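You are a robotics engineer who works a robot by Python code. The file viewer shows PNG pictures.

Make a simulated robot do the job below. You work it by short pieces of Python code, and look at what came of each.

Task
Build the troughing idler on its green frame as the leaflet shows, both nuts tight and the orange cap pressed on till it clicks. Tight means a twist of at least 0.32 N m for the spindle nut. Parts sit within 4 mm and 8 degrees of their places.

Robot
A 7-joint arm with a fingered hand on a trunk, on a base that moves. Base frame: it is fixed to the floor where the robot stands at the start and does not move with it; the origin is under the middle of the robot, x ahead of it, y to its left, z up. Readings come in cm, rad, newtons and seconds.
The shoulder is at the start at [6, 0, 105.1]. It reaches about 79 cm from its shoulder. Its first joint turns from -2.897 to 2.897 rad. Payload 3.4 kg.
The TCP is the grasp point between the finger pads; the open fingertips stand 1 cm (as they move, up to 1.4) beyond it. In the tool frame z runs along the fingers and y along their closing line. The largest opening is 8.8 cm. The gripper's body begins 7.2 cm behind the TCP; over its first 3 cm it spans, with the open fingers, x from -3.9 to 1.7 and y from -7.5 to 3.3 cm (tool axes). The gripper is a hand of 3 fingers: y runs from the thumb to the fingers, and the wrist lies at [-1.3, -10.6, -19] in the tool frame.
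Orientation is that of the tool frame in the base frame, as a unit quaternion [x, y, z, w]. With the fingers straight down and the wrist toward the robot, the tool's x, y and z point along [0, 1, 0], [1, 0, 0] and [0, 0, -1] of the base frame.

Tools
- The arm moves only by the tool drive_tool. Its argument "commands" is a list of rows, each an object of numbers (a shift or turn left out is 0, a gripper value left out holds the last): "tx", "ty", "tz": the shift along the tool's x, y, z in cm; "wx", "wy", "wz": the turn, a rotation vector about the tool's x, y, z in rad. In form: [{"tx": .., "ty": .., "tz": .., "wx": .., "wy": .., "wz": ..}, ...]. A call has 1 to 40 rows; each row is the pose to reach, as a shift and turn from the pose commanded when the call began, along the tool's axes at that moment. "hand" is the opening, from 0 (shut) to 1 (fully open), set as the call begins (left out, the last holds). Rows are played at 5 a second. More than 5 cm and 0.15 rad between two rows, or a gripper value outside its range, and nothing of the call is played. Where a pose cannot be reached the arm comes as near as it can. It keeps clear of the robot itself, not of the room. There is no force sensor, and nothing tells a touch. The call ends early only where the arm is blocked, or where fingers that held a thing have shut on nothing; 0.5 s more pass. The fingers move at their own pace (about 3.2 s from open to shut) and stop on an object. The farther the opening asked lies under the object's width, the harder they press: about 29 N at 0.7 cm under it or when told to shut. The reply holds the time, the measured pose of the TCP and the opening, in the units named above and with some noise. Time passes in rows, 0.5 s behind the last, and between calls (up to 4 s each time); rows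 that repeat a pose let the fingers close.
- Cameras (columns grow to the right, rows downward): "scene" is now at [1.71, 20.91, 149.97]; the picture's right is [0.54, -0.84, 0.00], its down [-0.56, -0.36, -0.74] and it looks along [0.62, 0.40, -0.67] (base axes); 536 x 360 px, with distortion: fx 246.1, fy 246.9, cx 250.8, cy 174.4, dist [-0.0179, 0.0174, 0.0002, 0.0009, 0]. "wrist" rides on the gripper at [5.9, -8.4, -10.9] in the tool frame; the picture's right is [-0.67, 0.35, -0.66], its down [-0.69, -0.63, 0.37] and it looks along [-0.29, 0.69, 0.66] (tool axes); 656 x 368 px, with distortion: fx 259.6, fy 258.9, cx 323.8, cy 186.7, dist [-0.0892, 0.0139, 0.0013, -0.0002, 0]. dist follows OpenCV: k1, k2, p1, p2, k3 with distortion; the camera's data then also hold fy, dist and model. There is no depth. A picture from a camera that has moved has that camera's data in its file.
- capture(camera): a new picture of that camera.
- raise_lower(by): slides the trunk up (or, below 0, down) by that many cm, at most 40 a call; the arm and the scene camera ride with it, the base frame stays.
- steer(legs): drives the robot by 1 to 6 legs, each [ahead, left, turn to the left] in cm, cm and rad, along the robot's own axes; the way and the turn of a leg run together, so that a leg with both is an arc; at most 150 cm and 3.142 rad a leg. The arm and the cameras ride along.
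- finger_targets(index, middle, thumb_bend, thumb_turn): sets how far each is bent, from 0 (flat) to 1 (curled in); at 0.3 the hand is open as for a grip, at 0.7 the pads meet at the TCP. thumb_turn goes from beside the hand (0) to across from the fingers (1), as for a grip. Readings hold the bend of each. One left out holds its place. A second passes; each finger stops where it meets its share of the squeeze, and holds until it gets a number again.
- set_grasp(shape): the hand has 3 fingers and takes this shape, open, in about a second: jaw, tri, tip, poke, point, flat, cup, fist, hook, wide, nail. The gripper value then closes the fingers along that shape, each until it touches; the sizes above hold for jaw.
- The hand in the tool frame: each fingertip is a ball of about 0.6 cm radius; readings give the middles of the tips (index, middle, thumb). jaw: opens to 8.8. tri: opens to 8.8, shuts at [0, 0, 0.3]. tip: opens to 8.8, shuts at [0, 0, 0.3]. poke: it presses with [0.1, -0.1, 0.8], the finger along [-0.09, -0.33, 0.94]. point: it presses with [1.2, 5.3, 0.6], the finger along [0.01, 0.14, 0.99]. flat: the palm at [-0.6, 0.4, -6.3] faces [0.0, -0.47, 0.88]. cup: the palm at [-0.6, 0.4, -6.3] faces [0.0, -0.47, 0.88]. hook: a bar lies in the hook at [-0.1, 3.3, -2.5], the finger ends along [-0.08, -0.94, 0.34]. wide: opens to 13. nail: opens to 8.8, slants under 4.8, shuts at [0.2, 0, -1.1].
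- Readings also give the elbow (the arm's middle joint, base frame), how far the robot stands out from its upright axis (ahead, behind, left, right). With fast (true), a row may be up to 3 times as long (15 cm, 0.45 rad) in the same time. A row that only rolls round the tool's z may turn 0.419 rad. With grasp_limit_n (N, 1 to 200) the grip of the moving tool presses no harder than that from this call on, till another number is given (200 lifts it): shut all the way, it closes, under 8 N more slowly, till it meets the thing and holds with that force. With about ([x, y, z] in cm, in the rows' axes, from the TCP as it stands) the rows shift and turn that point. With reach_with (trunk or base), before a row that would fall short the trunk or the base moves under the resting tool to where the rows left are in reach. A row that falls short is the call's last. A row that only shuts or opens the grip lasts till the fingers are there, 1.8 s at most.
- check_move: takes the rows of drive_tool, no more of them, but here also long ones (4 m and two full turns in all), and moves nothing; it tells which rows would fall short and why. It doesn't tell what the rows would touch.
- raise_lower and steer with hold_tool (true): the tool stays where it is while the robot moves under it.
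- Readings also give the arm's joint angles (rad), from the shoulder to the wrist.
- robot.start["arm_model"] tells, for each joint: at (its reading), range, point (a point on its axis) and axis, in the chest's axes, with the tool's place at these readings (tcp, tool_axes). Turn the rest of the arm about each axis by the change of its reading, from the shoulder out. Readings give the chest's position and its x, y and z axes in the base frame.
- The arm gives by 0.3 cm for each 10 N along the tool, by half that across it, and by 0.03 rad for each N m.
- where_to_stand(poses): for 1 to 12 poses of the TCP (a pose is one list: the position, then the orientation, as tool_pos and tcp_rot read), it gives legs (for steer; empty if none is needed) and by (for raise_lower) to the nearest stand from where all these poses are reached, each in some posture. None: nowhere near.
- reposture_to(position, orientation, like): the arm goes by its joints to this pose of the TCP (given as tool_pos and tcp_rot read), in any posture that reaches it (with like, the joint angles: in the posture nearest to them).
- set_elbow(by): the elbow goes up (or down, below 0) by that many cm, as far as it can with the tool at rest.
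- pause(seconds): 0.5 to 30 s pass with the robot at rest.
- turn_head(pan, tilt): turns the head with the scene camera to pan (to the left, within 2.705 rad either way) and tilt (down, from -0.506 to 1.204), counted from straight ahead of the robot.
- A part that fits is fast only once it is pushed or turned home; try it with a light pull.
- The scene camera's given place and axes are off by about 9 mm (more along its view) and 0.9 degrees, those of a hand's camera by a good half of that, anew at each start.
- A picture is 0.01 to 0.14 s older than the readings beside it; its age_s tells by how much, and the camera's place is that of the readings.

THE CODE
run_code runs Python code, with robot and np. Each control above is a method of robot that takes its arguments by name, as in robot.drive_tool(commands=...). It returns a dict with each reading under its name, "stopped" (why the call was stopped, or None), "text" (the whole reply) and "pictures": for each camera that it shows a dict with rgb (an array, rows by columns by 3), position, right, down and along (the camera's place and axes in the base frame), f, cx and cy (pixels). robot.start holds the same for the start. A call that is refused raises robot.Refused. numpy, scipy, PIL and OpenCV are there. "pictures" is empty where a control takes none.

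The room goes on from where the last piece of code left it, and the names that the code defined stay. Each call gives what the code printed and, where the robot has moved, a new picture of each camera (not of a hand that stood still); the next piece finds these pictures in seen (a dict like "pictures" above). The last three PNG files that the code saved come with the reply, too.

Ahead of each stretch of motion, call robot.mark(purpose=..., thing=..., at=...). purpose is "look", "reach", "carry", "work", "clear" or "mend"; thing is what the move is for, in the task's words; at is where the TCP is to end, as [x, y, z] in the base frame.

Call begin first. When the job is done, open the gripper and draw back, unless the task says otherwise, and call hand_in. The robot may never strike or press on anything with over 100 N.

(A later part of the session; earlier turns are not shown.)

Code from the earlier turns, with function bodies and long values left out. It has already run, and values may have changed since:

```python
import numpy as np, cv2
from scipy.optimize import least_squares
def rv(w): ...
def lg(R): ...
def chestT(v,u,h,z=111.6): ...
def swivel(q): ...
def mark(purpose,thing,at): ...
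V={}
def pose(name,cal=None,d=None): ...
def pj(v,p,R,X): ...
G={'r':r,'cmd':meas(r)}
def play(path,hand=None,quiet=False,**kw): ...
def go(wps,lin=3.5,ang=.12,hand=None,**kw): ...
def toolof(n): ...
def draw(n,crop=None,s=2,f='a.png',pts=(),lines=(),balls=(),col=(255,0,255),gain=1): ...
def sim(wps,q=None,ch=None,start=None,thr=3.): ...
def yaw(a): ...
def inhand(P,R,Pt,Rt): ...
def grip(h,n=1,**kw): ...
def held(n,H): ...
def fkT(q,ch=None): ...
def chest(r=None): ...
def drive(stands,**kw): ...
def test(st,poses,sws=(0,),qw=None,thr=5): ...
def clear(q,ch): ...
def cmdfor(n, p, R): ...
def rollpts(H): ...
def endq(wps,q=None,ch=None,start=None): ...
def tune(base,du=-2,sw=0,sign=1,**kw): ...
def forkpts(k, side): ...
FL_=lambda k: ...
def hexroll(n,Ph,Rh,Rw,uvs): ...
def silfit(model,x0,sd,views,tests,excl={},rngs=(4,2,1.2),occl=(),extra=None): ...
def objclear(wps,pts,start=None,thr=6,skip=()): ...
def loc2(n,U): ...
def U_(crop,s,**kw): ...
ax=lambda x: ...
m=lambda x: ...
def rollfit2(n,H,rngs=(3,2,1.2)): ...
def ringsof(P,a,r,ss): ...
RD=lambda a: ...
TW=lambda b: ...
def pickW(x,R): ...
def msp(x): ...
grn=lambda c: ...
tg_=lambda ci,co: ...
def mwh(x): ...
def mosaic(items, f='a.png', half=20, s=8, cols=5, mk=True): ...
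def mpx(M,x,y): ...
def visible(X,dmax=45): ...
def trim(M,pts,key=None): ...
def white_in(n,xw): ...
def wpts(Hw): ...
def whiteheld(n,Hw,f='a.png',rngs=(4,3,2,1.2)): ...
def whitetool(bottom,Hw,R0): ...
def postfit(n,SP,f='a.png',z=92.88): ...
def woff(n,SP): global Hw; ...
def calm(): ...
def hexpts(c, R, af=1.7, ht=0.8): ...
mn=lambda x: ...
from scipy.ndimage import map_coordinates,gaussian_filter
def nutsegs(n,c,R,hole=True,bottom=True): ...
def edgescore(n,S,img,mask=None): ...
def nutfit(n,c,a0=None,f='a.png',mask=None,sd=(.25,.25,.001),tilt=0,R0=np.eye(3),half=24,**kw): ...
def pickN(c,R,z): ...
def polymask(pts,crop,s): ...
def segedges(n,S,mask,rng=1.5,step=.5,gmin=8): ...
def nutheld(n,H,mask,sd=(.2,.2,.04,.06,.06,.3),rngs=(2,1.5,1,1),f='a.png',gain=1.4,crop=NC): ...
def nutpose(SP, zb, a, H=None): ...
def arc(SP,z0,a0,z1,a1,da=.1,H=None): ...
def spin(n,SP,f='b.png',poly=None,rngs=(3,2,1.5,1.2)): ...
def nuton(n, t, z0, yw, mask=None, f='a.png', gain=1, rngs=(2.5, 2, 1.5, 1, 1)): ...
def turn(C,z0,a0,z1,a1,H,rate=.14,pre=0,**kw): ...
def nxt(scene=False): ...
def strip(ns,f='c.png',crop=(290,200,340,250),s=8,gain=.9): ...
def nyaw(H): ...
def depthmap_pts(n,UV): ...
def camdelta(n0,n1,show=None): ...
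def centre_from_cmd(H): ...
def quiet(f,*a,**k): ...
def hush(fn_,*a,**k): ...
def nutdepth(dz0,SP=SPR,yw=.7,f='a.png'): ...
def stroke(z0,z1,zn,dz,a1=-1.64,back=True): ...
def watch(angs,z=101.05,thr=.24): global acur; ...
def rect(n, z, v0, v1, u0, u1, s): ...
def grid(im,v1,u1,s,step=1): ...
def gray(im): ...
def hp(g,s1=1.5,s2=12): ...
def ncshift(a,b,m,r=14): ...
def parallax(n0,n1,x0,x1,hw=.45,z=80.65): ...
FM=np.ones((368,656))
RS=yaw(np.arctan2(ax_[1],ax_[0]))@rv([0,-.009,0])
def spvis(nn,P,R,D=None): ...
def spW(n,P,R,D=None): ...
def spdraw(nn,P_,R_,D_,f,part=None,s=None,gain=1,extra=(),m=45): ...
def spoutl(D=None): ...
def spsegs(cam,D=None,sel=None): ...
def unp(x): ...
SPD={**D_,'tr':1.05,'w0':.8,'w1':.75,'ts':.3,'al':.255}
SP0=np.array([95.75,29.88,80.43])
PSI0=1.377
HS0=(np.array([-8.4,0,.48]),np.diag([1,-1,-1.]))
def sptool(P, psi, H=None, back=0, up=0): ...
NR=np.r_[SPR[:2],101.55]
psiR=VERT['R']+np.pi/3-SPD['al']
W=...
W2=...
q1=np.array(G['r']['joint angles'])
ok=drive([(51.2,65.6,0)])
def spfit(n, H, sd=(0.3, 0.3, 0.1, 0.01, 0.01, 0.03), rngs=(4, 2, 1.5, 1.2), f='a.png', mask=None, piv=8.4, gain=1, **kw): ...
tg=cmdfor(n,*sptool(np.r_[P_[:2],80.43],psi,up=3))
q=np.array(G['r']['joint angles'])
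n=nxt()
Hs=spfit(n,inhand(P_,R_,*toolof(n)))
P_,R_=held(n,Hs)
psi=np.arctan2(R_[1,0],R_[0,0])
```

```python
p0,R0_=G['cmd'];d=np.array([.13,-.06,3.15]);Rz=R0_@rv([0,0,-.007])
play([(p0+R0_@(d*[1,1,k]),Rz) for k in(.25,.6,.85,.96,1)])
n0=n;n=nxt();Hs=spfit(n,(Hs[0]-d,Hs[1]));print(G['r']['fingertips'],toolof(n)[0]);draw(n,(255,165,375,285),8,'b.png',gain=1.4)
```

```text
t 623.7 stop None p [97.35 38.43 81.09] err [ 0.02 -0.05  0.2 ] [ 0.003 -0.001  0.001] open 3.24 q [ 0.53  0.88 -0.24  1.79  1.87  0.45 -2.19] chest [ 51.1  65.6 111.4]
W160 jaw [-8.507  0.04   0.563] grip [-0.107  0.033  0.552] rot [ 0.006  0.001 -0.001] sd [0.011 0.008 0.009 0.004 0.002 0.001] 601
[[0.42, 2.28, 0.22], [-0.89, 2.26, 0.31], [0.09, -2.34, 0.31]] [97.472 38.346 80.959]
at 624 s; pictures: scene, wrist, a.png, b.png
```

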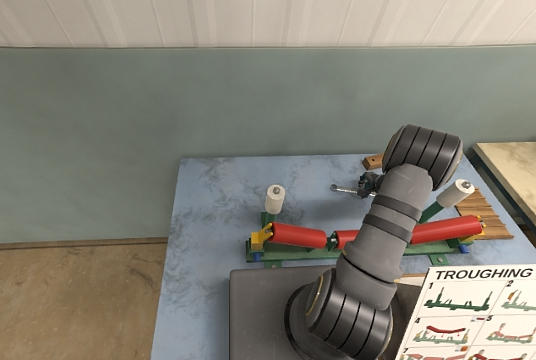

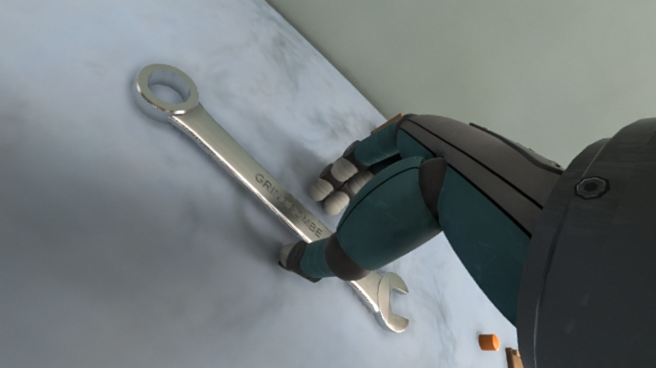

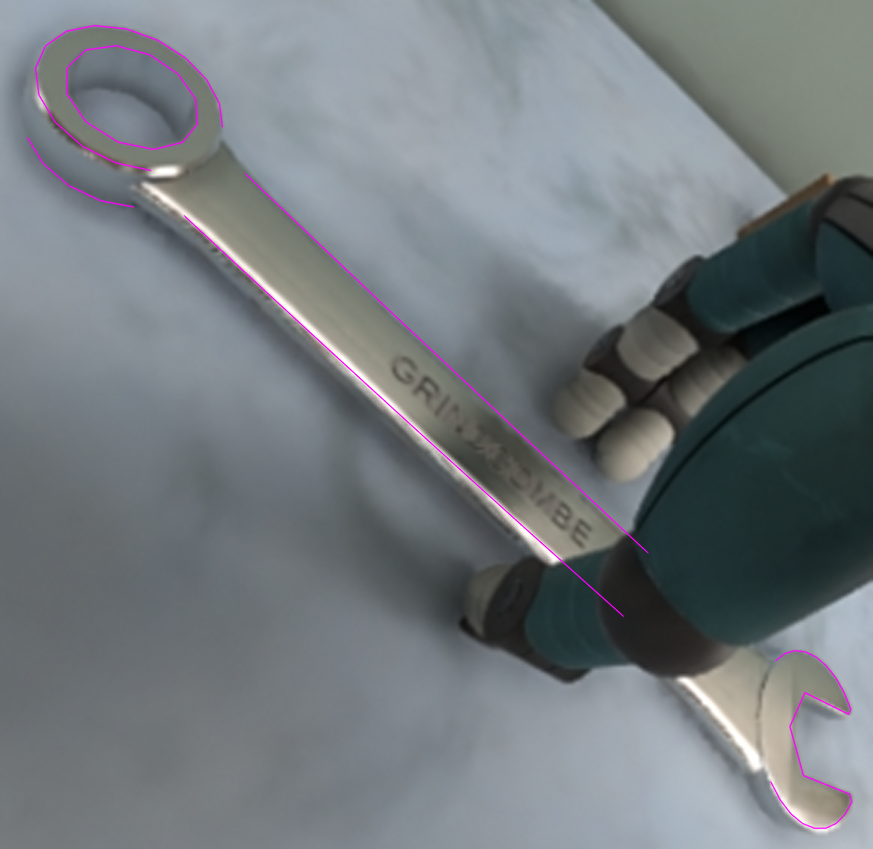

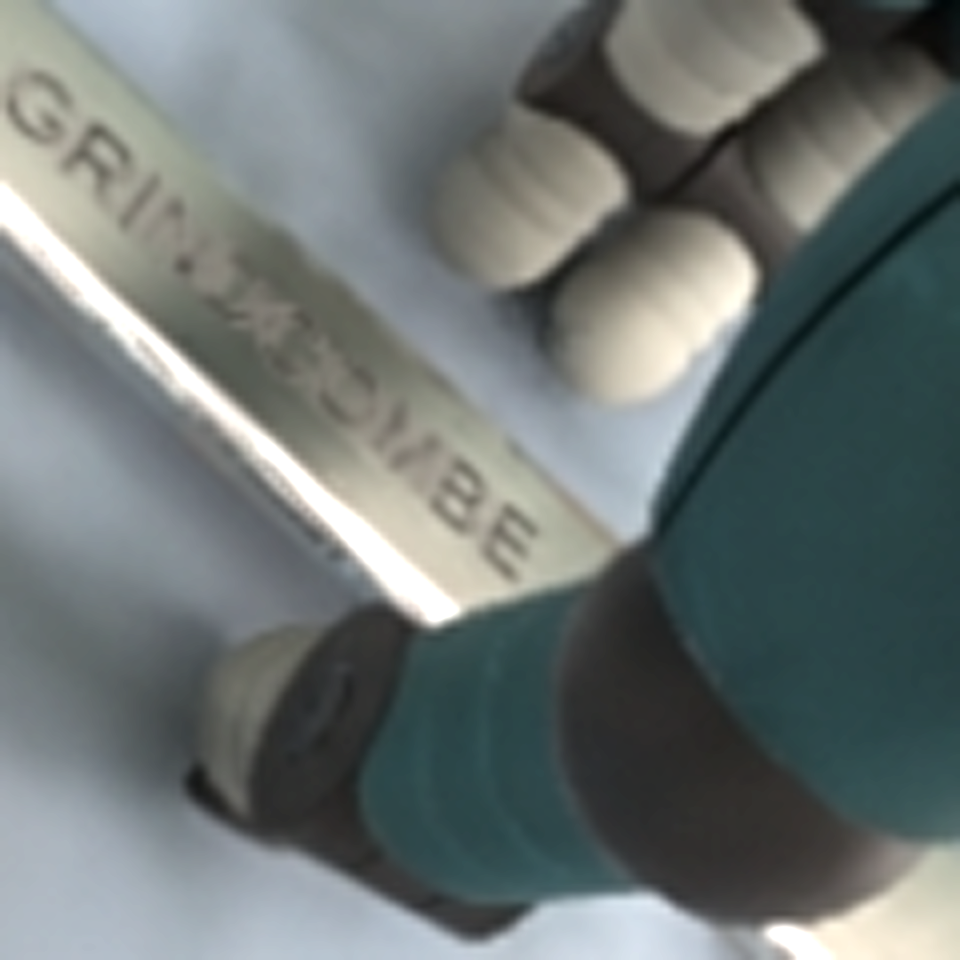

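```python
p0,R0_=G['cmd'];tg=(p0+R0_@np.array([-.05,.02,.06]),R0_);SPCMD=tg
play([tg]*3,hand=0,grasp_limit_n=12)
n=nxt();Hs1=spfit(n,Hs,sd=(.3,.3,.1,.05,.02,.03));print(G['r']['fingertips'],toolof(n)[0]);draw(n,(255,165,375,285),8,'b.png',gain=1.4)
```

```text
t 625.7 stop None p [97.24 38.41 81.02] err [-0.1  -0.02  0.19] [0.006 0.001 0.001] open 0.79 q [ 0.53  0.88 -0.24  1.79  1.86  0.45 -2.18] chest [ 51.1  65.6 111.4]
W161 jaw [-8.336 -0.106  0.501] grip [0.062 0.016 0.643] rot [ 0.005 -0.017  0.015] sd [0.019 0.01  0.012 0.005 0.003 0.002] 246
[[0.54, 0.89, 0.43], [-0.89, 0.85, 0.31], [-0.03, -1.69, 0.27]] [97.167 38.311 81.012]
at 626 s; pictures: scene, wrist, a.png, b.png
```

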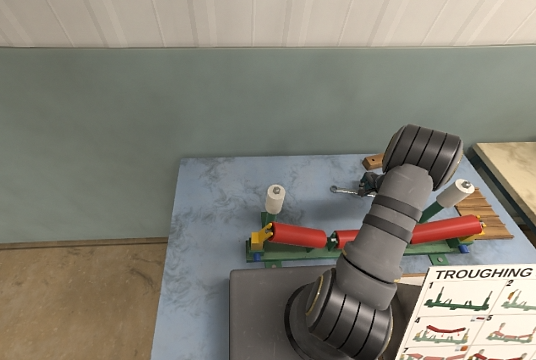

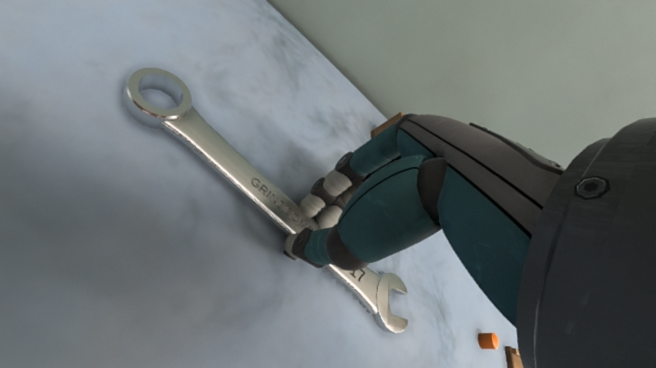

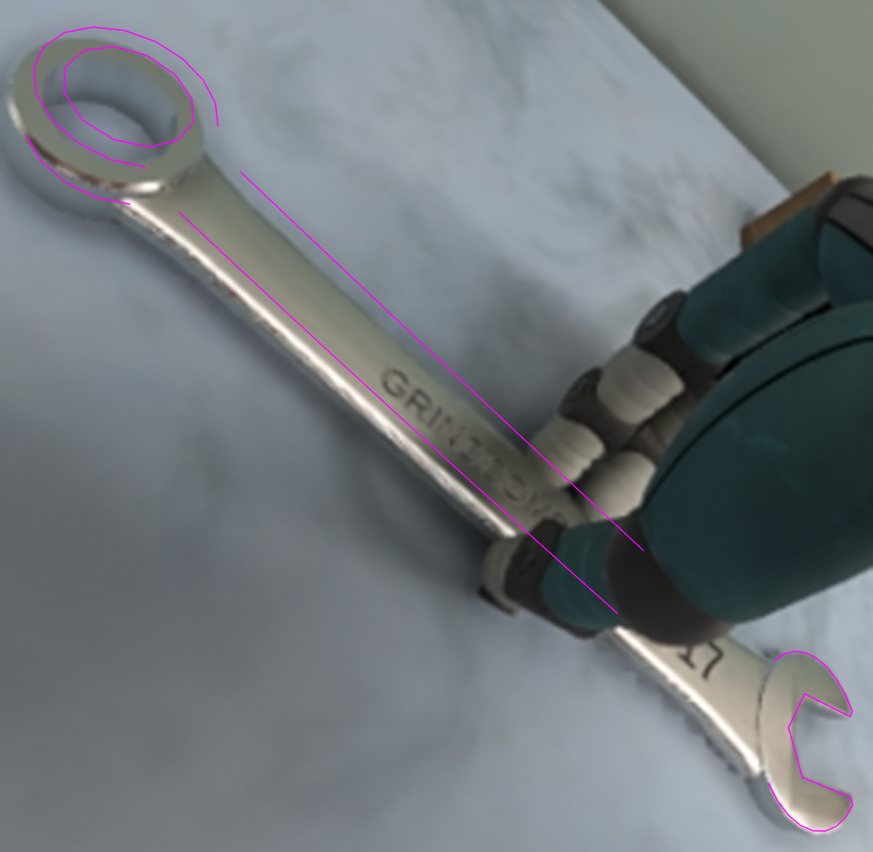

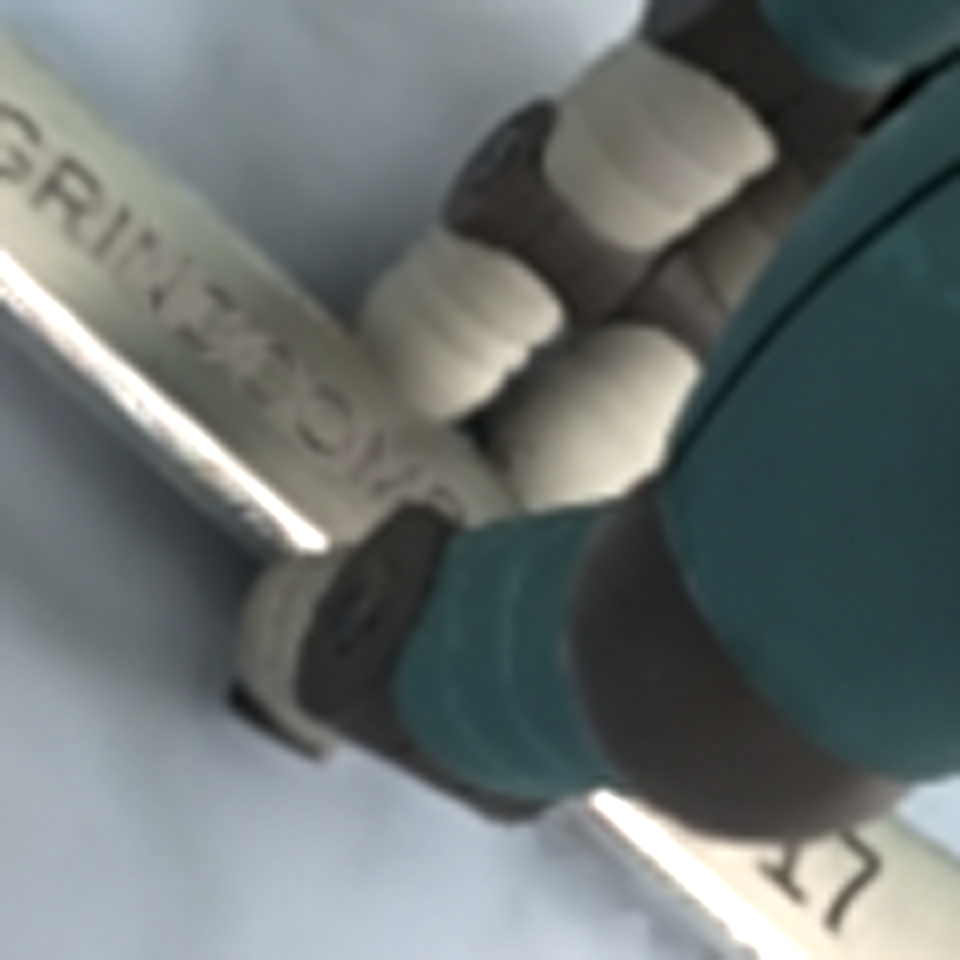

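```python
def spsearch(n,H,rz=.12,ry=.1,dy=.6,dz=.2):
    img=gaussian_filter(V[n]['rgb'].astype(float),(1,1,0));best=(-1,);g_=np.array([8.4,0,0]);c,Rn=held(n,H);cam,fl=spvis(n,c,Rn);Sl=spsegs(cam,None,fl)[0];Sl=Sl[(Sl[:,0,0]<5)|(Sl[:,0,0]>16.6)]
    for a in np.linspace(-rz,rz,17):
        for b in np.linspace(-ry,ry,11):
            Rn=rv([0,b,a])@H[1]
            for y in np.linspace(-dy,dy,11):
                for z in (-dz,0,dz):
                    Hn=(H[0]+H[1]@g_+[0,y,z]-Rn@g_,Rn);c,Rw=held(n,Hn);s=edgescore(n,Sl@Rw.T+c,img,FM)
                    if s>best[0]: best=(s,Hn)
    return best[1]
Hs1=spfit(n,spsearch(n,Hs),sd=(.3,.3,.1,.05,.02,.03),f=None)
mark('carry','spanner',sptool(NR,psiR)[0])
p0,R0_=G['cmd'];go([(p0+[0,0,1.8],R0_)],lin=.7)
n=nxt();Hs2=spfit(n,spsearch(n,Hs1),sd=(.3,.3,.1,.1,.05,.05));print(G['r']['fingertips'],toolof(n)[0]);draw(n,(255,165,375,285),8,'b.png',gain=1.4)
```

```text
W161 jaw [-8.486 -0.025  0.607] grip [-0.088 -0.218  0.606] rot [ 0.005  0.    -0.023] sd [0.011 0.008 0.009 0.005 0.002 0.001] 583
clock: 627.3
tool_pos: [79.56, 68.02, 82.68]
tcp_rot: [0.657, 0.754, 0.001, -0.001]
opening: 0.0
shape: jaw
bend: [0.7, 0.71, 0.7, 1.0]
fingertips: [[0.48, 0.24, 0.41], [-0.94, 0.21, 0.36], [-0.14, -0.57, 0.23]]
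joint angles: [0.531, 0.838, -0.241, 1.801, 1.799, 0.445, -2.115]
elbow: [53.53, 75.71, 126.47]
joints allow a turn about the tool's z of: [2.793, -1.745]
trunk travel left (down, up): [-58.8, 0.2]
robot x, y, heading: [27.09, 78.7, 0.34]
stands out: [49.6, 26.0, 28.0, 32.7]
chest position: [26.95, 78.67, 111.4]
chest axes: [[0.9424, 0.3344, 0.0002], [-0.3344, 0.9424, 0.0], [-0.0002, -0.0001, 1.0]]
head pan, tilt: [-0.051, 0.949]
stopped in row 4: the held thing left the tool; the commanded pose is now the measured one
t 627.3 stop stopped in row 4: the held thing left the tool; the commanded pose is now the measured one p [97.42 38.28 82.68] err [0. 0. 0.] [0. 0. 0.] open 0.0 q [ 0.53  0.84 -0.24  1.8   1.8   0.44 -2.12] chest [ 51.2  65.5 111.4]
W162 jaw [-8.303  1.819  1.151] grip [-0.025  0.435  1.483] rot [ 0.037 -0.043 -0.165] sd [0.014 0.04  0.033 0.007 0.003 0.004] 292
[[0.48, 0.24, 0.41], [-0.94, 0.21, 0.36], [-0.14, -0.57, 0.23]] [97.5   38.179 82.514]
at 627 s; pictures: scene, wrist, a.png, b.png
```

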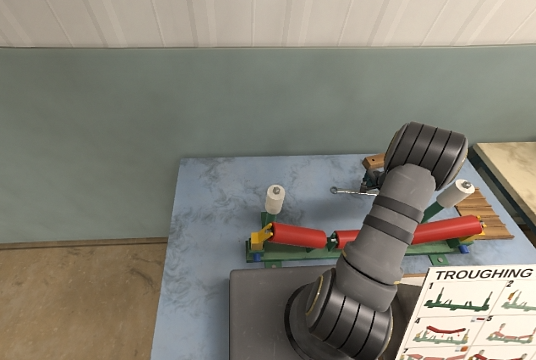

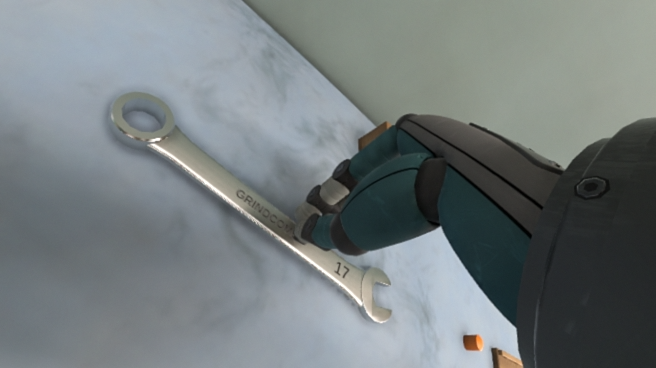

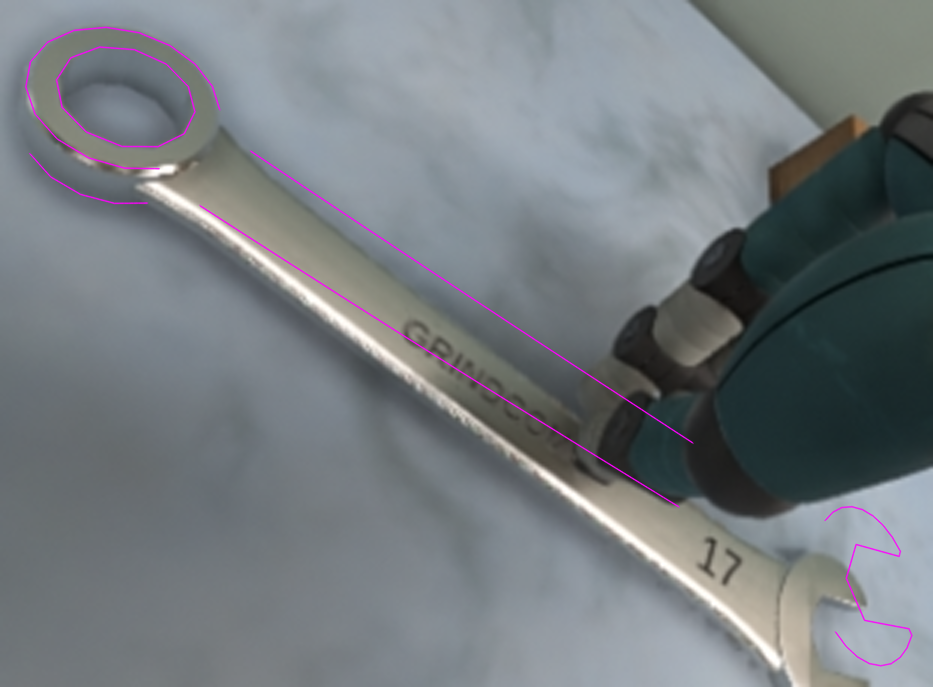

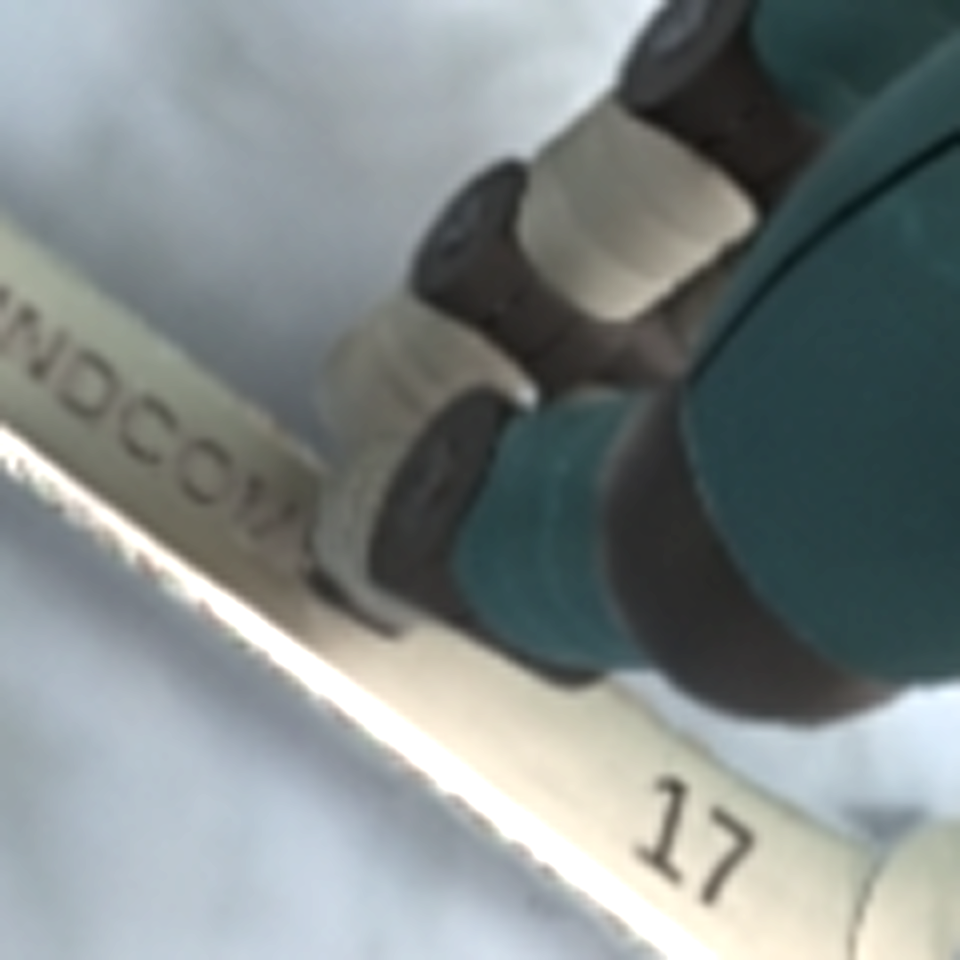

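```python
Hs3=spfit(n,spsearch(n,(np.array([-8.45,0,2.2]),Hs1[1]),ry=.01),f=None);P_,R_=held(n,Hs3);print(P_,np.arctan2(R_[1,0],R_[0,0]))
mark('mend','spanner',P_+R_@[8.4,0,0])
r=robot.set_grasp(shape='nail');G['r']=r;print(r['opening'],r['fingertips'],r['bend'],r['stopped'])
grip(.31,1,grasp_limit_n=5);r=G['r'];print(r['opening'],r['fingertips'],r['bend'])
n=nxt();draw(n,(255,150,395,290),8,'b.png',gain=1.4)
```

```text
W162 jaw [-8.389  0.642  2.095] grip [-0.025 -0.133  2.104] rot [ 0.013 -0.002 -0.092] sd [0.011 0.009 0.012 0.005 0.002 0.001] 548
[96.485 29.834 80.392] 1.4664087154112966
8.01 [[0.13, 4.7, 0.36], [-0.69, -0.46, -3.91], [0.0, -4.58, 0.13]] [0.32, 0.93, 0.34, 0.98] None
t 630.1 stop None p [97.41 38.28 82.67] err [-0.01  0.   -0.01] [0. 0. 0.] open 2.6 q [ 0.53  0.84 -0.24  1.8   1.8   0.44 -2.12] chest [ 51.2  65.5 111.4]
2.6 [[0.19, 1.71, -1.15], [-0.79, -0.34, -4.07], [0.06, -1.99, -1.21]] [0.71, 0.94, 0.5, 1.0]
at 630 s; pictures: scene, wrist, b.png
```

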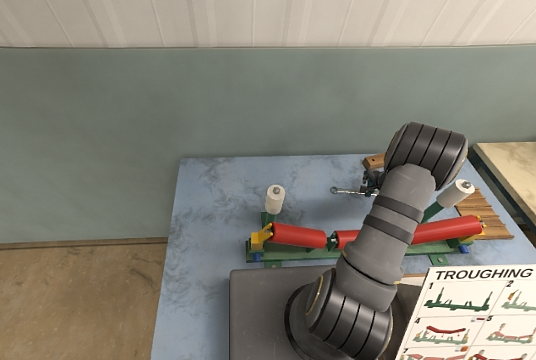

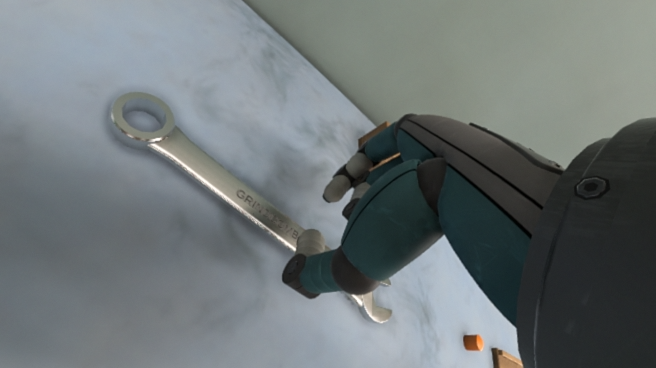

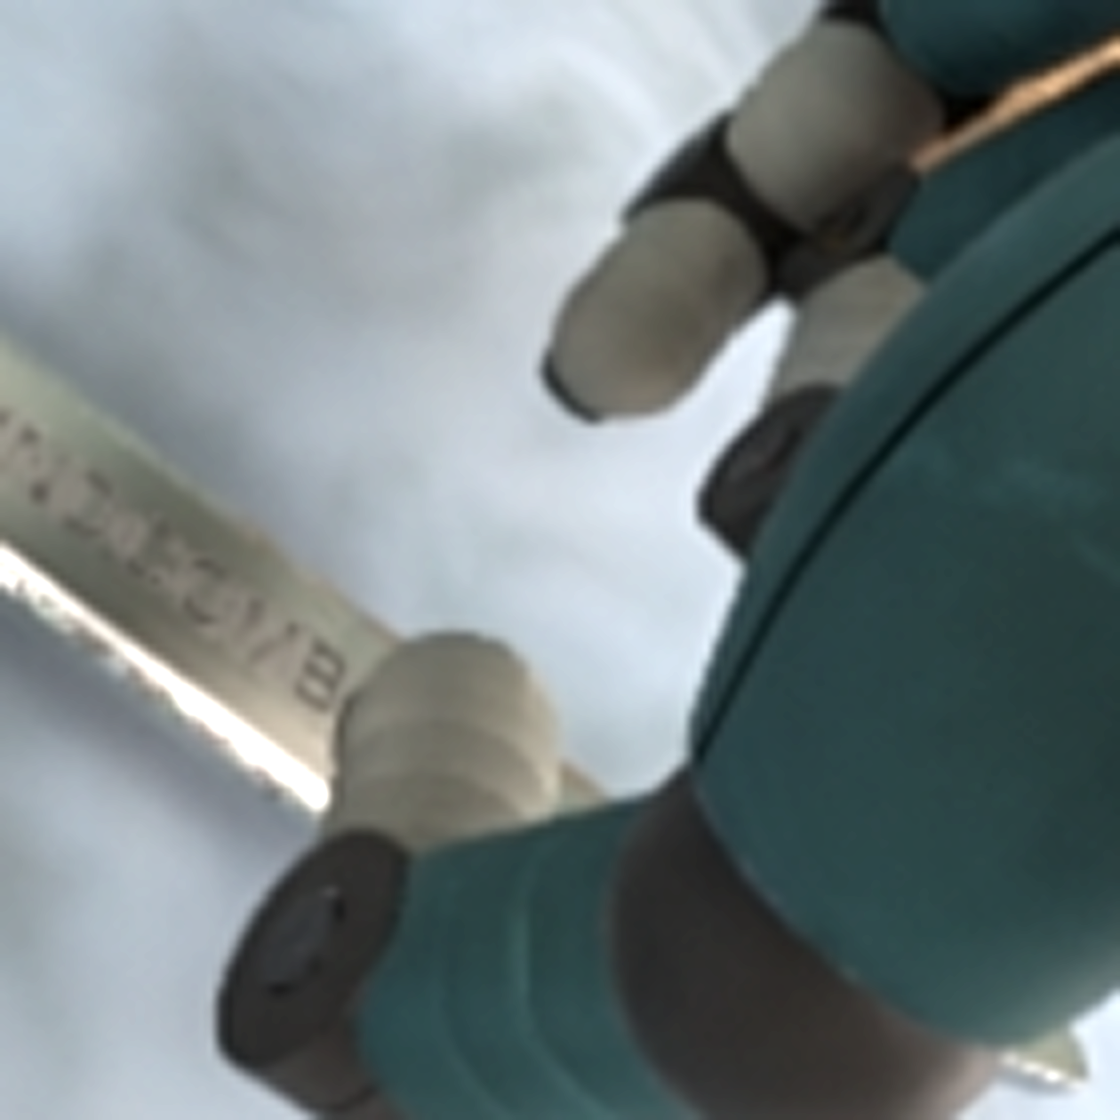

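```python
NAILPOLY=[(322,198),(335,170),(365,138),(402,112),(450,112),(560,160),(600,135),(656,110),(656,368),(512,368),(515,330),(445,238),(372,294),(340,294),(310,302),(280,280),(283,262),(298,228),(322,228),(338,243),(342,215)]
FN=np.ones((368,656));cv2.fillPoly(FN,[np.int32(NAILPOLY)],0);FN[:3]=FN[-3:]=0;FN[:,:3]=0
p0,R0_=G['cmd'];d=np.array([-.25,0,3.0]);dr=-.092
play([(p0+R0_@(d*[j,j,k]),R0_@rv([0,0,dr*j])) for j,k in[(.4,.2),(.85,.5),(1,.75),(1,.9),(1,.97),(1,1)]])
n=nxt();Hs4=spfit(n,(np.array([-8.2,-.12,-.8]),HS0[1]),mask=FN,rngs=(6,4,2,1.5,1.2));print(G['r']['fingertips'],toolof(n)[0]);draw(n,(255,150,395,290),8,'b.png',gain=1.4)
```

```text
t 631.6 stop None p [97.41 38.04 79.61] err [ 0.04 -0.   -0.07] [-0.002 -0.001 -0.007] open 2.72 q [ 0.56  0.95 -0.23  1.72  1.79  0.51 -2.19] chest [ 51.2  65.5 111.4]
W164 jaw [-8.165 -0.118 -0.826] grip [ 0.235 -0.19  -0.865] rot [-0.009  0.005 -0.009] sd [0.01  0.007 0.007 0.004 0.001 0.001] 614
[[0.14, 2.06, -1.12], [-0.71, -0.34, -3.94], [0.19, -2.01, -1.08]] [97.431 37.994 79.558]
at 632 s; pictures: scene, wrist, a.png, b.png
```

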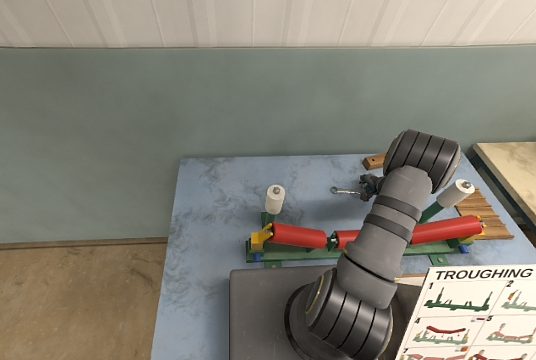

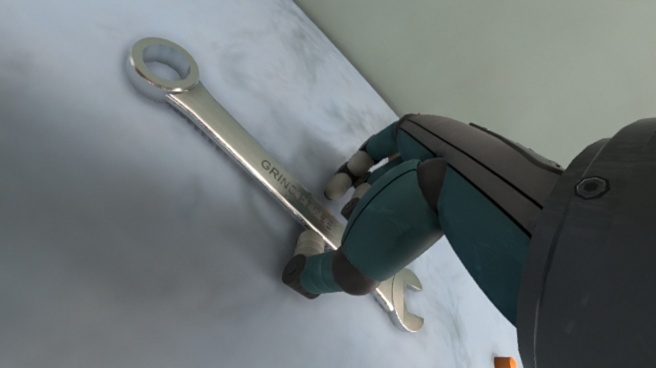

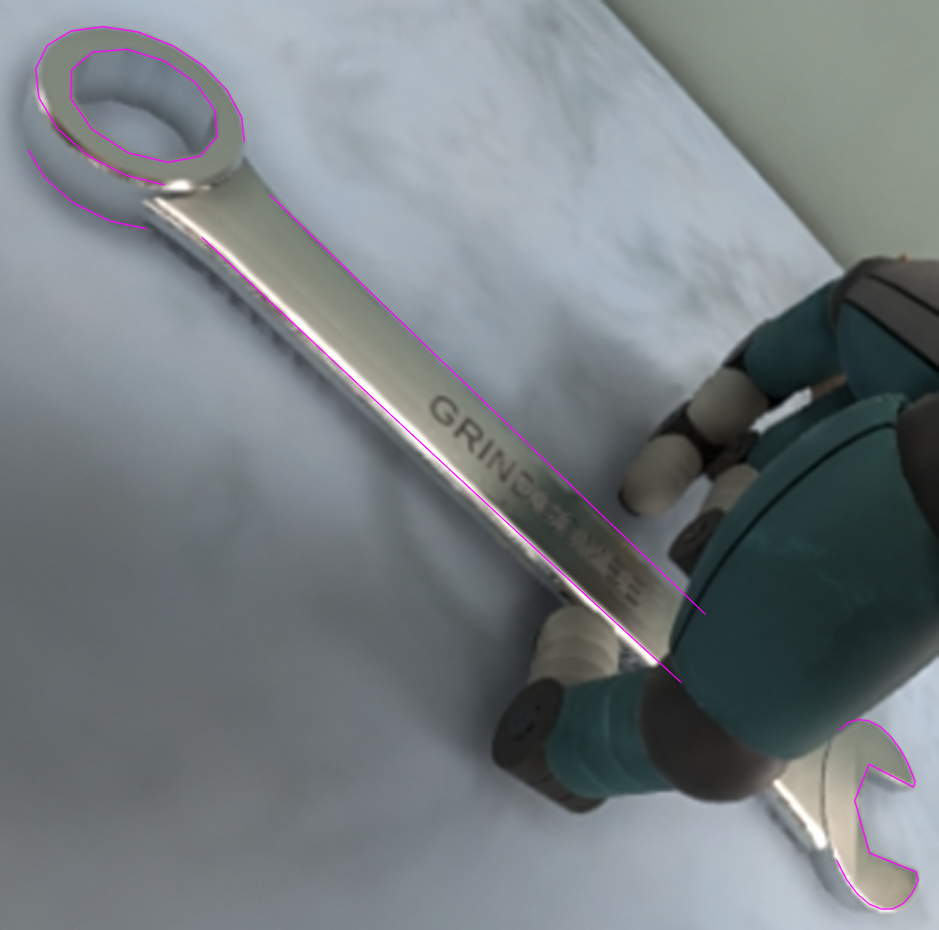

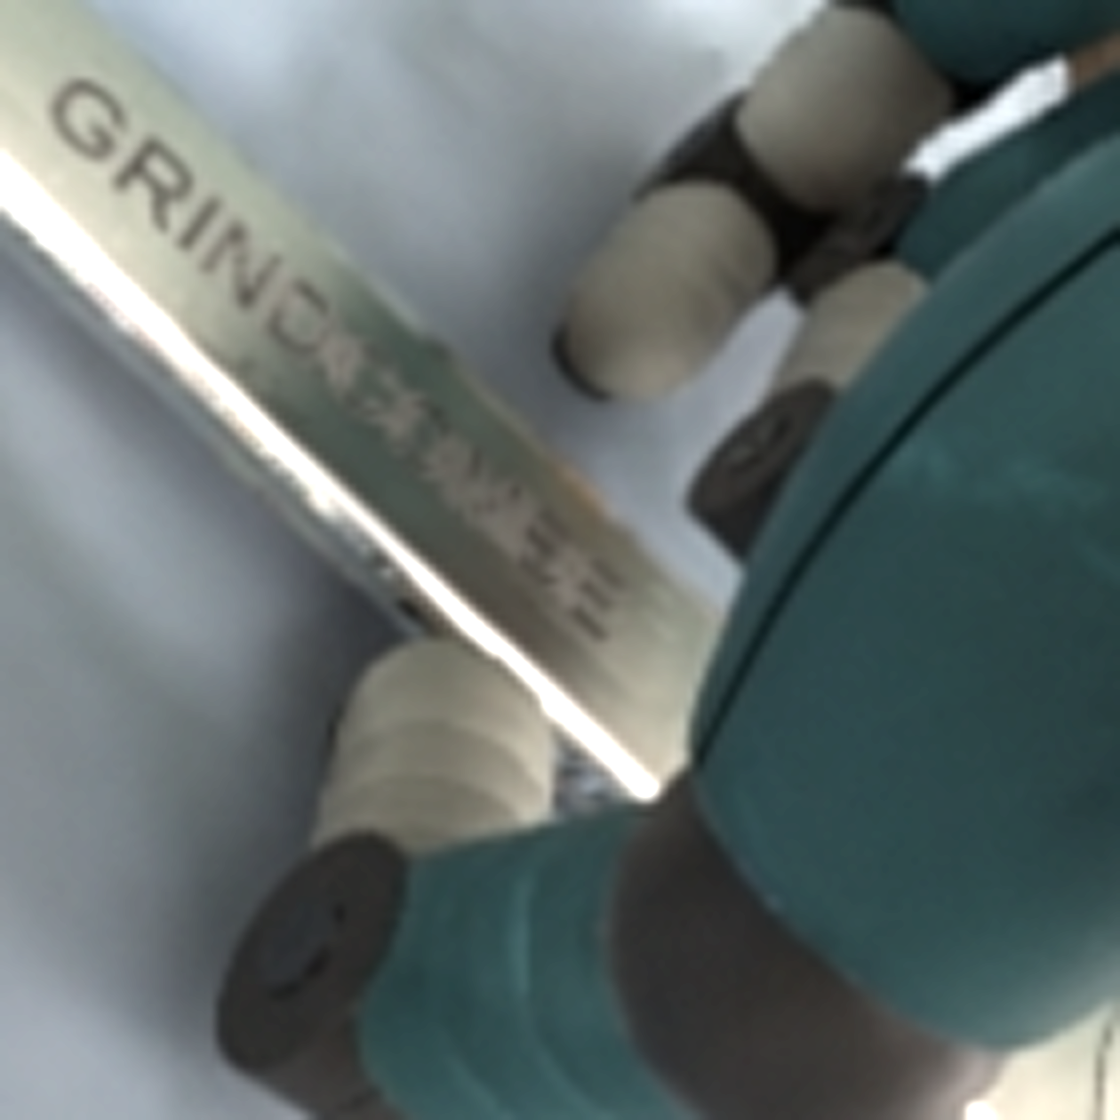

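```python
p0,R0_=G['cmd'];tg=(p0+R0_@np.array([0,-.08,.14]),R0_)
play([tg]);n=nxt();Hs5=spfit(n,(Hs4[0]-[0,-.05,.07],Hs4[1]),mask=FN,f=None);print(G['r']['fingertips'])
play([tg]*2,hand=0,grasp_limit_n=5);SPCMD=tg
n=nxt();Hs6=spfit(n,spsearch(n,Hs5,ry=.03),sd=(.3,.3,.1,.1,.05,.05),mask=FN);print(G['r']['fingertips'],G['r']['bend'],toolof(n)[0]);draw(n,(255,150,395,290),8,'b.png',gain=1.4)
```

```text
t 632.1 stop None p [97.39 38.08 79.53] err [ 0.09  0.03 -0.01] [-0.001 -0.003 -0.007] open 2.76 q [ 0.56  0.95 -0.23  1.72  1.8   0.51 -2.2 ] chest [ 51.2  65.6 111.4]
W165 jaw [-8.155 -0.062 -0.874] grip [ 0.245 -0.129 -0.908] rot [-0.009  0.004 -0.008] sd [0.01  0.007 0.007 0.004 0.001 0.001] 624
[[0.14, 2.06, -1.12], [-0.71, -0.34, -3.94], [0.19, -2.01, -1.08]]
t 633.7 stop None p [97.33 38.08 79.5 ] err [ 0.04  0.03 -0.04] [-0.002 -0.001 -0.007] open 1.33 q [ 0.56  0.95 -0.23  1.72  1.8   0.51 -2.2 ] chest [ 51.2  65.5 111.4]
W166 jaw [-8.118  0.128 -0.905] grip [ 0.28  -0.029 -0.942] rot [-0.012  0.004 -0.019] sd [0.01  0.007 0.007 0.004 0.001 0.001] 618
[[0.22, 1.14, -1.12], [-0.63, -0.33, -4.41], [0.18, -1.56, -1.26]] [0.73, 0.97, 0.5, 1.0] [97.21  37.897 79.498]
at 634 s; pictures: scene, wrist, a.png, b.png
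```

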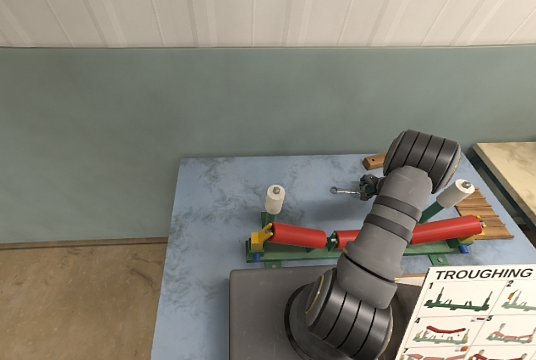

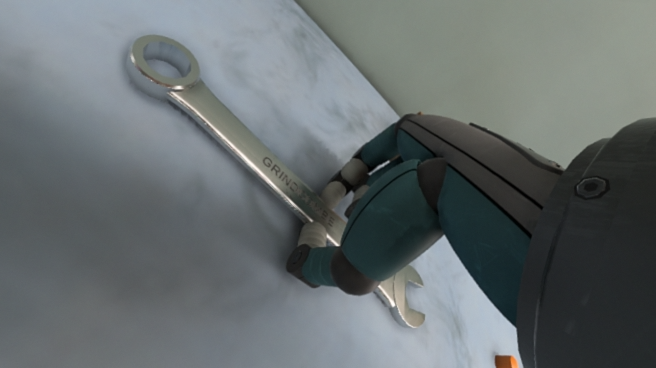

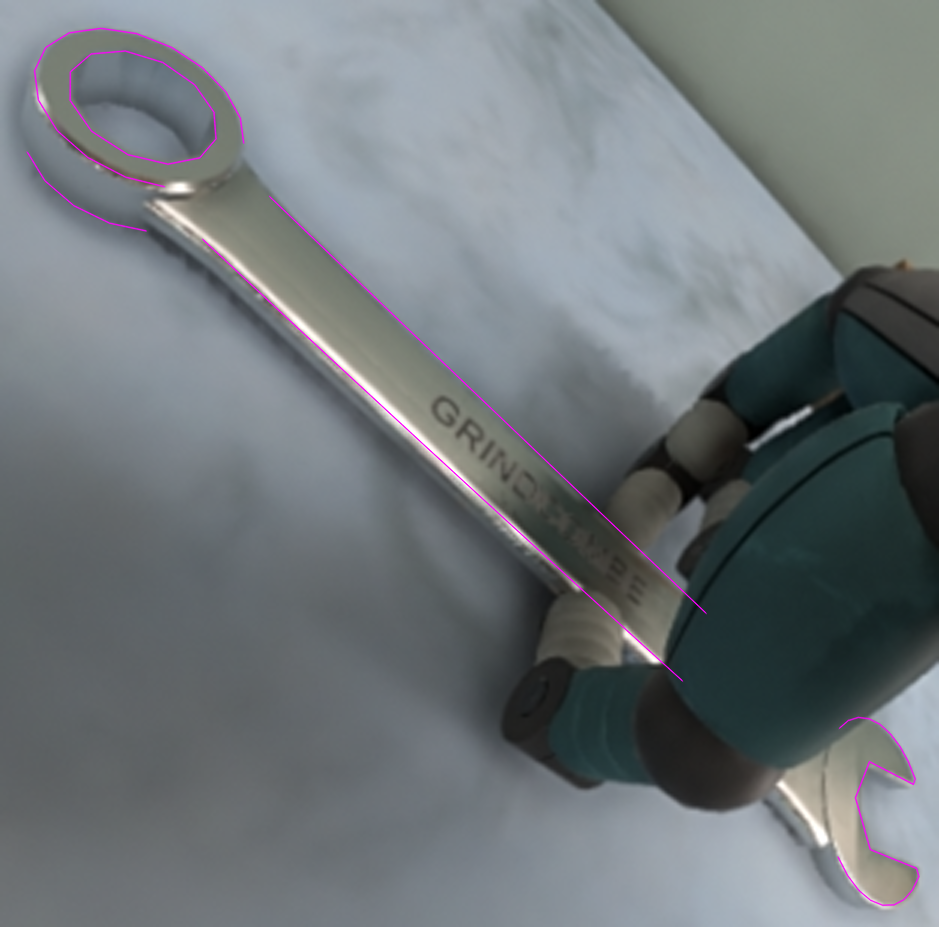

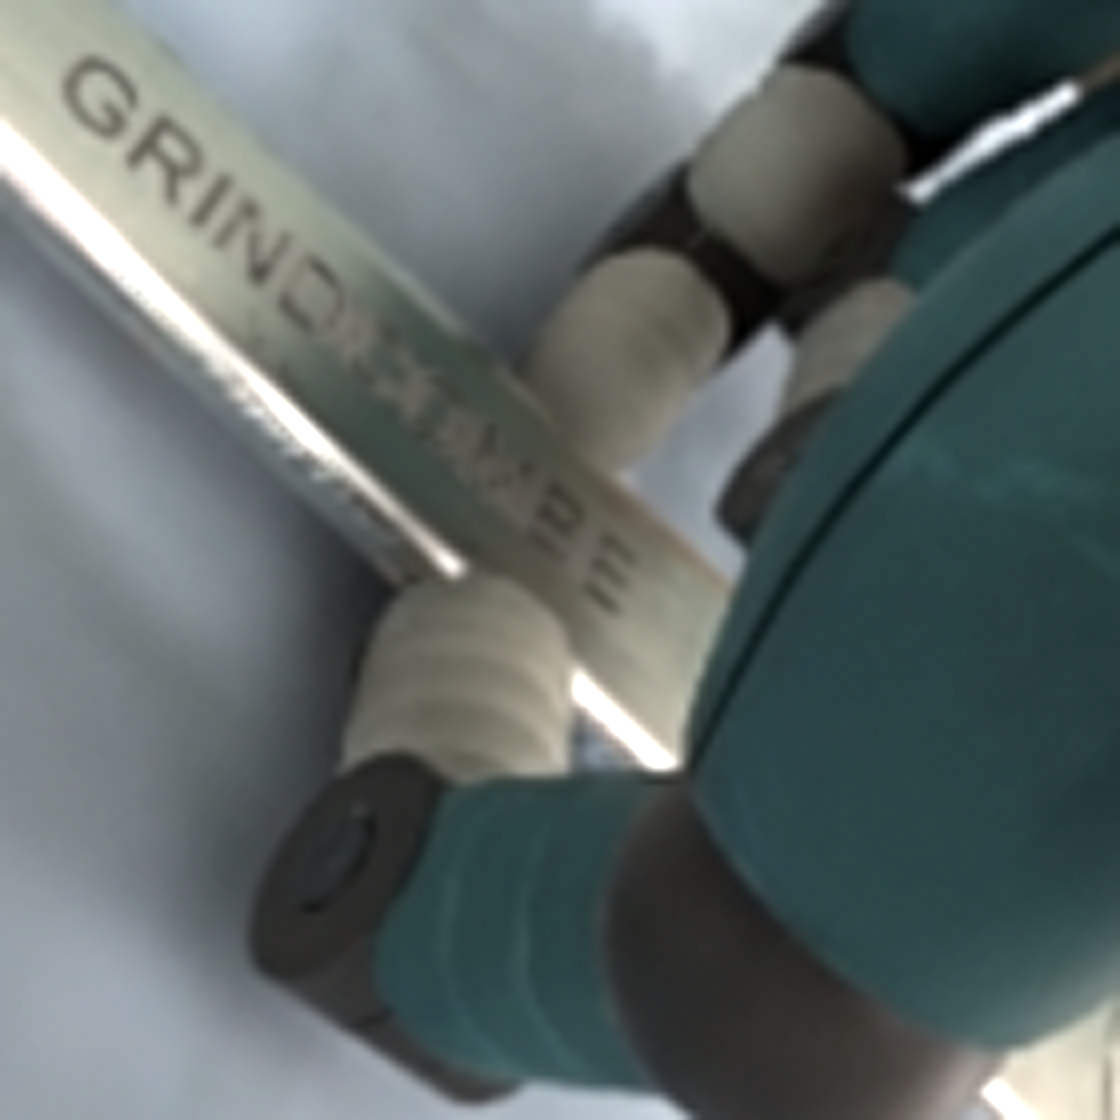

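```python
mark('carry','spanner',sptool(NR,psiR)[0]-[0,0,1.4])
p0,R0_=G['cmd'];play([(p0+[0,0,z],R0_) for z in(.3,.8,1.2)])
n=nxt();Hs7=spfit(n,spsearch(n,Hs6,ry=.15),sd=(.3,.3,.2,.2,.05,.05),mask=FN);print(G['r']['fingertips'],G['r']['bend'],toolof(n)[0]);draw(n,(255,150,395,290),8,'b.png',gain=1.4)
```

```text
t 635.7 stop None p [97.25 38.09 80.76] err [-0.04  0.04  0.02] [-0.002 -0.001 -0.007] open 1.24 q [ 0.56  0.91 -0.24  1.75  1.76  0.51 -2.16] chest [ 51.2  65.5 111.4]
W167 jaw [-8.097  0.08  -1.092] grip [ 0.294 -0.002 -0.717] rot [-0.035 -0.045 -0.011] sd [0.011 0.007 0.007 0.004 0.001 0.001] 679
[[0.18, 1.06, -0.97], [-0.69, -0.28, -4.83], [0.1, -1.45, -1.09]] [0.73, 1.0, 0.5, 1.0] [97.408 38.175 80.774]
at 636 s; pictures: scene, wrist, a.png, b.png
```

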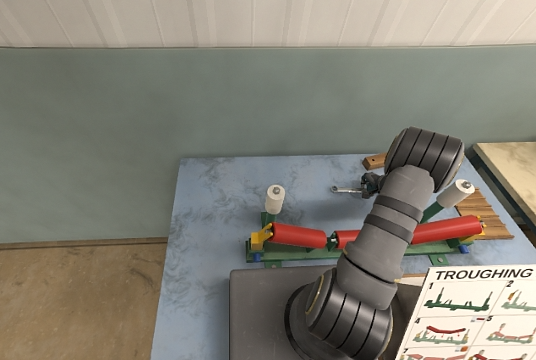

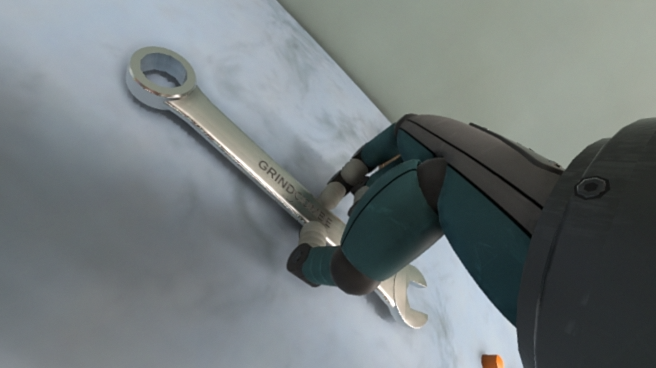

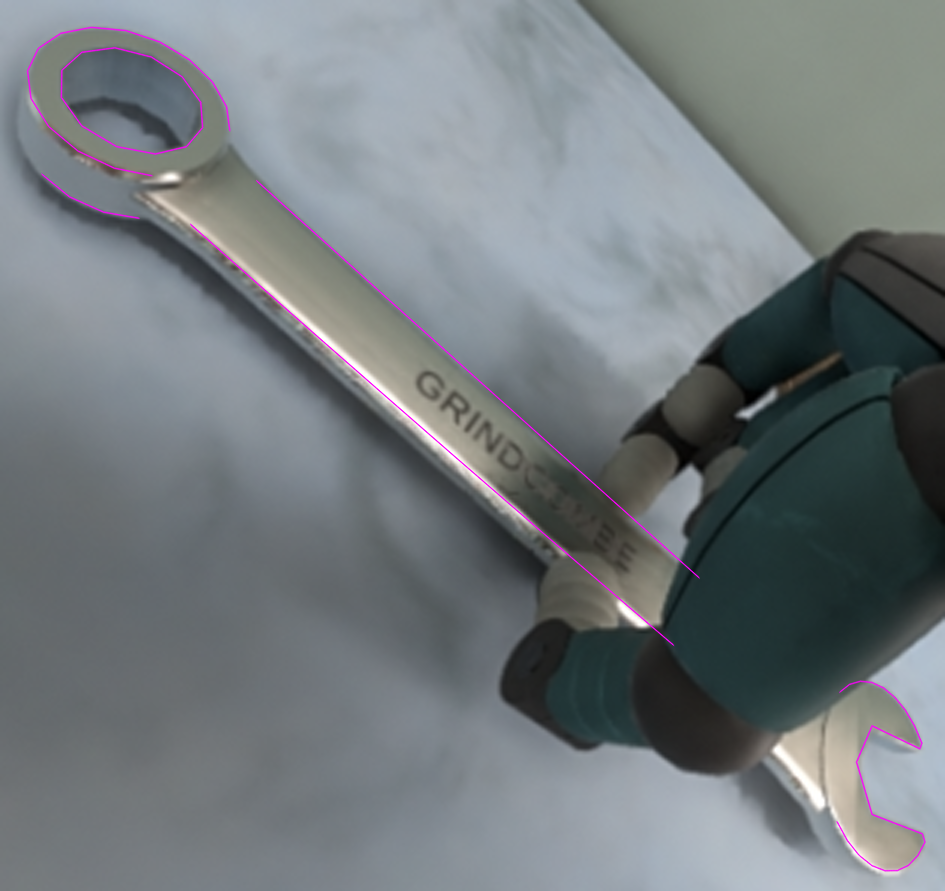

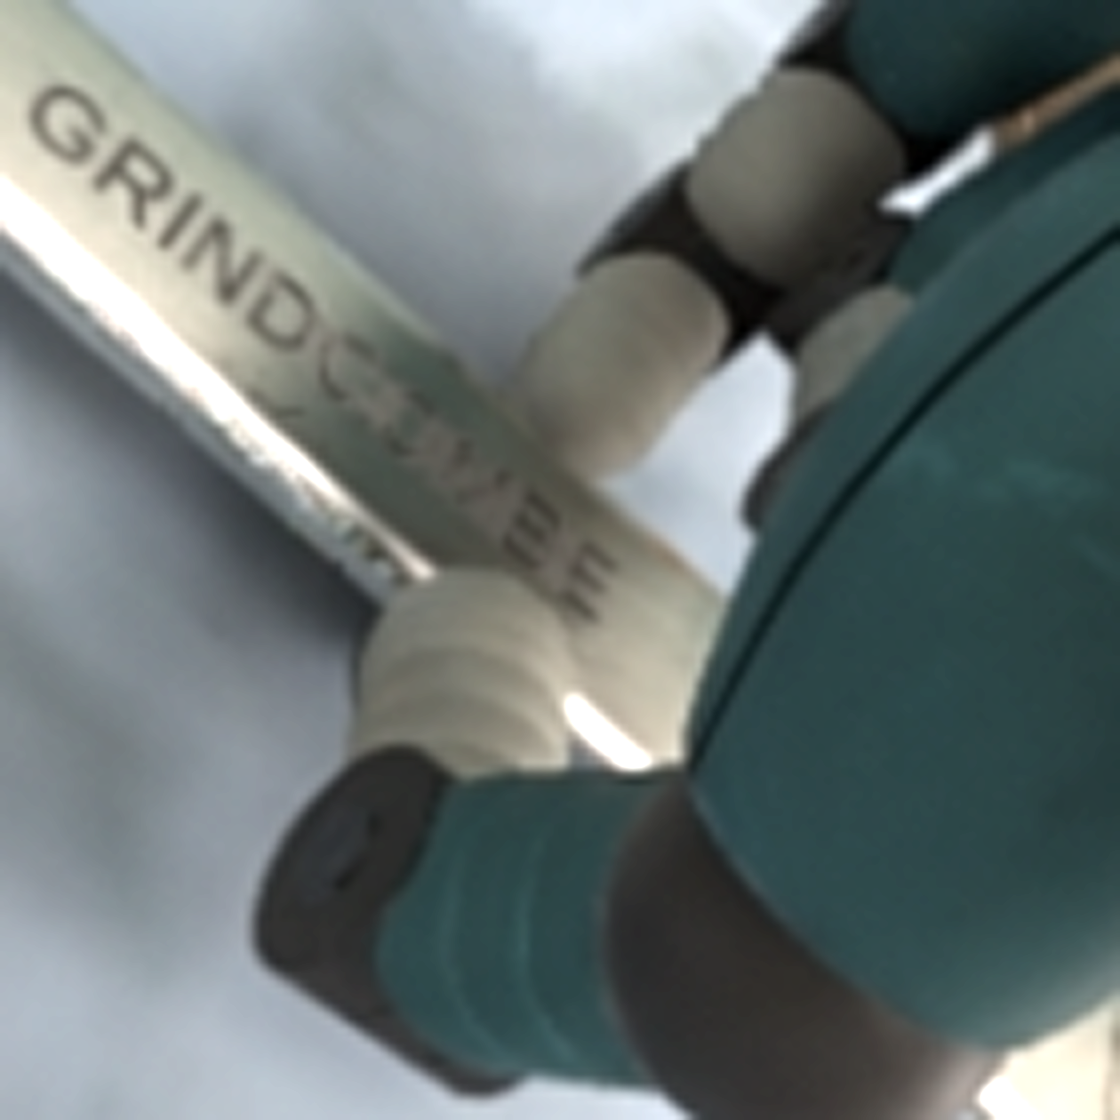

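```python
r=robot.capture(camera='wrist');print(r['clock'],r['fingertips'])
n=nxt();Hs8=spfit(n,spsearch(n,Hs7,ry=.06,rz=.03,dy=.2),sd=(.3,.3,.2,.2,.05,.05),mask=FN,f=None)
```

```text
Traceback (most recent call last):
  File "code226", line 1, in <module>
    r=robot.capture(camera='wrist');print(r['clock'],r['fingertips'])
                                          ~^^^^^^^^^
KeyError: 'clock'
at 636 s; pictures: none, as the robot has not moved
```

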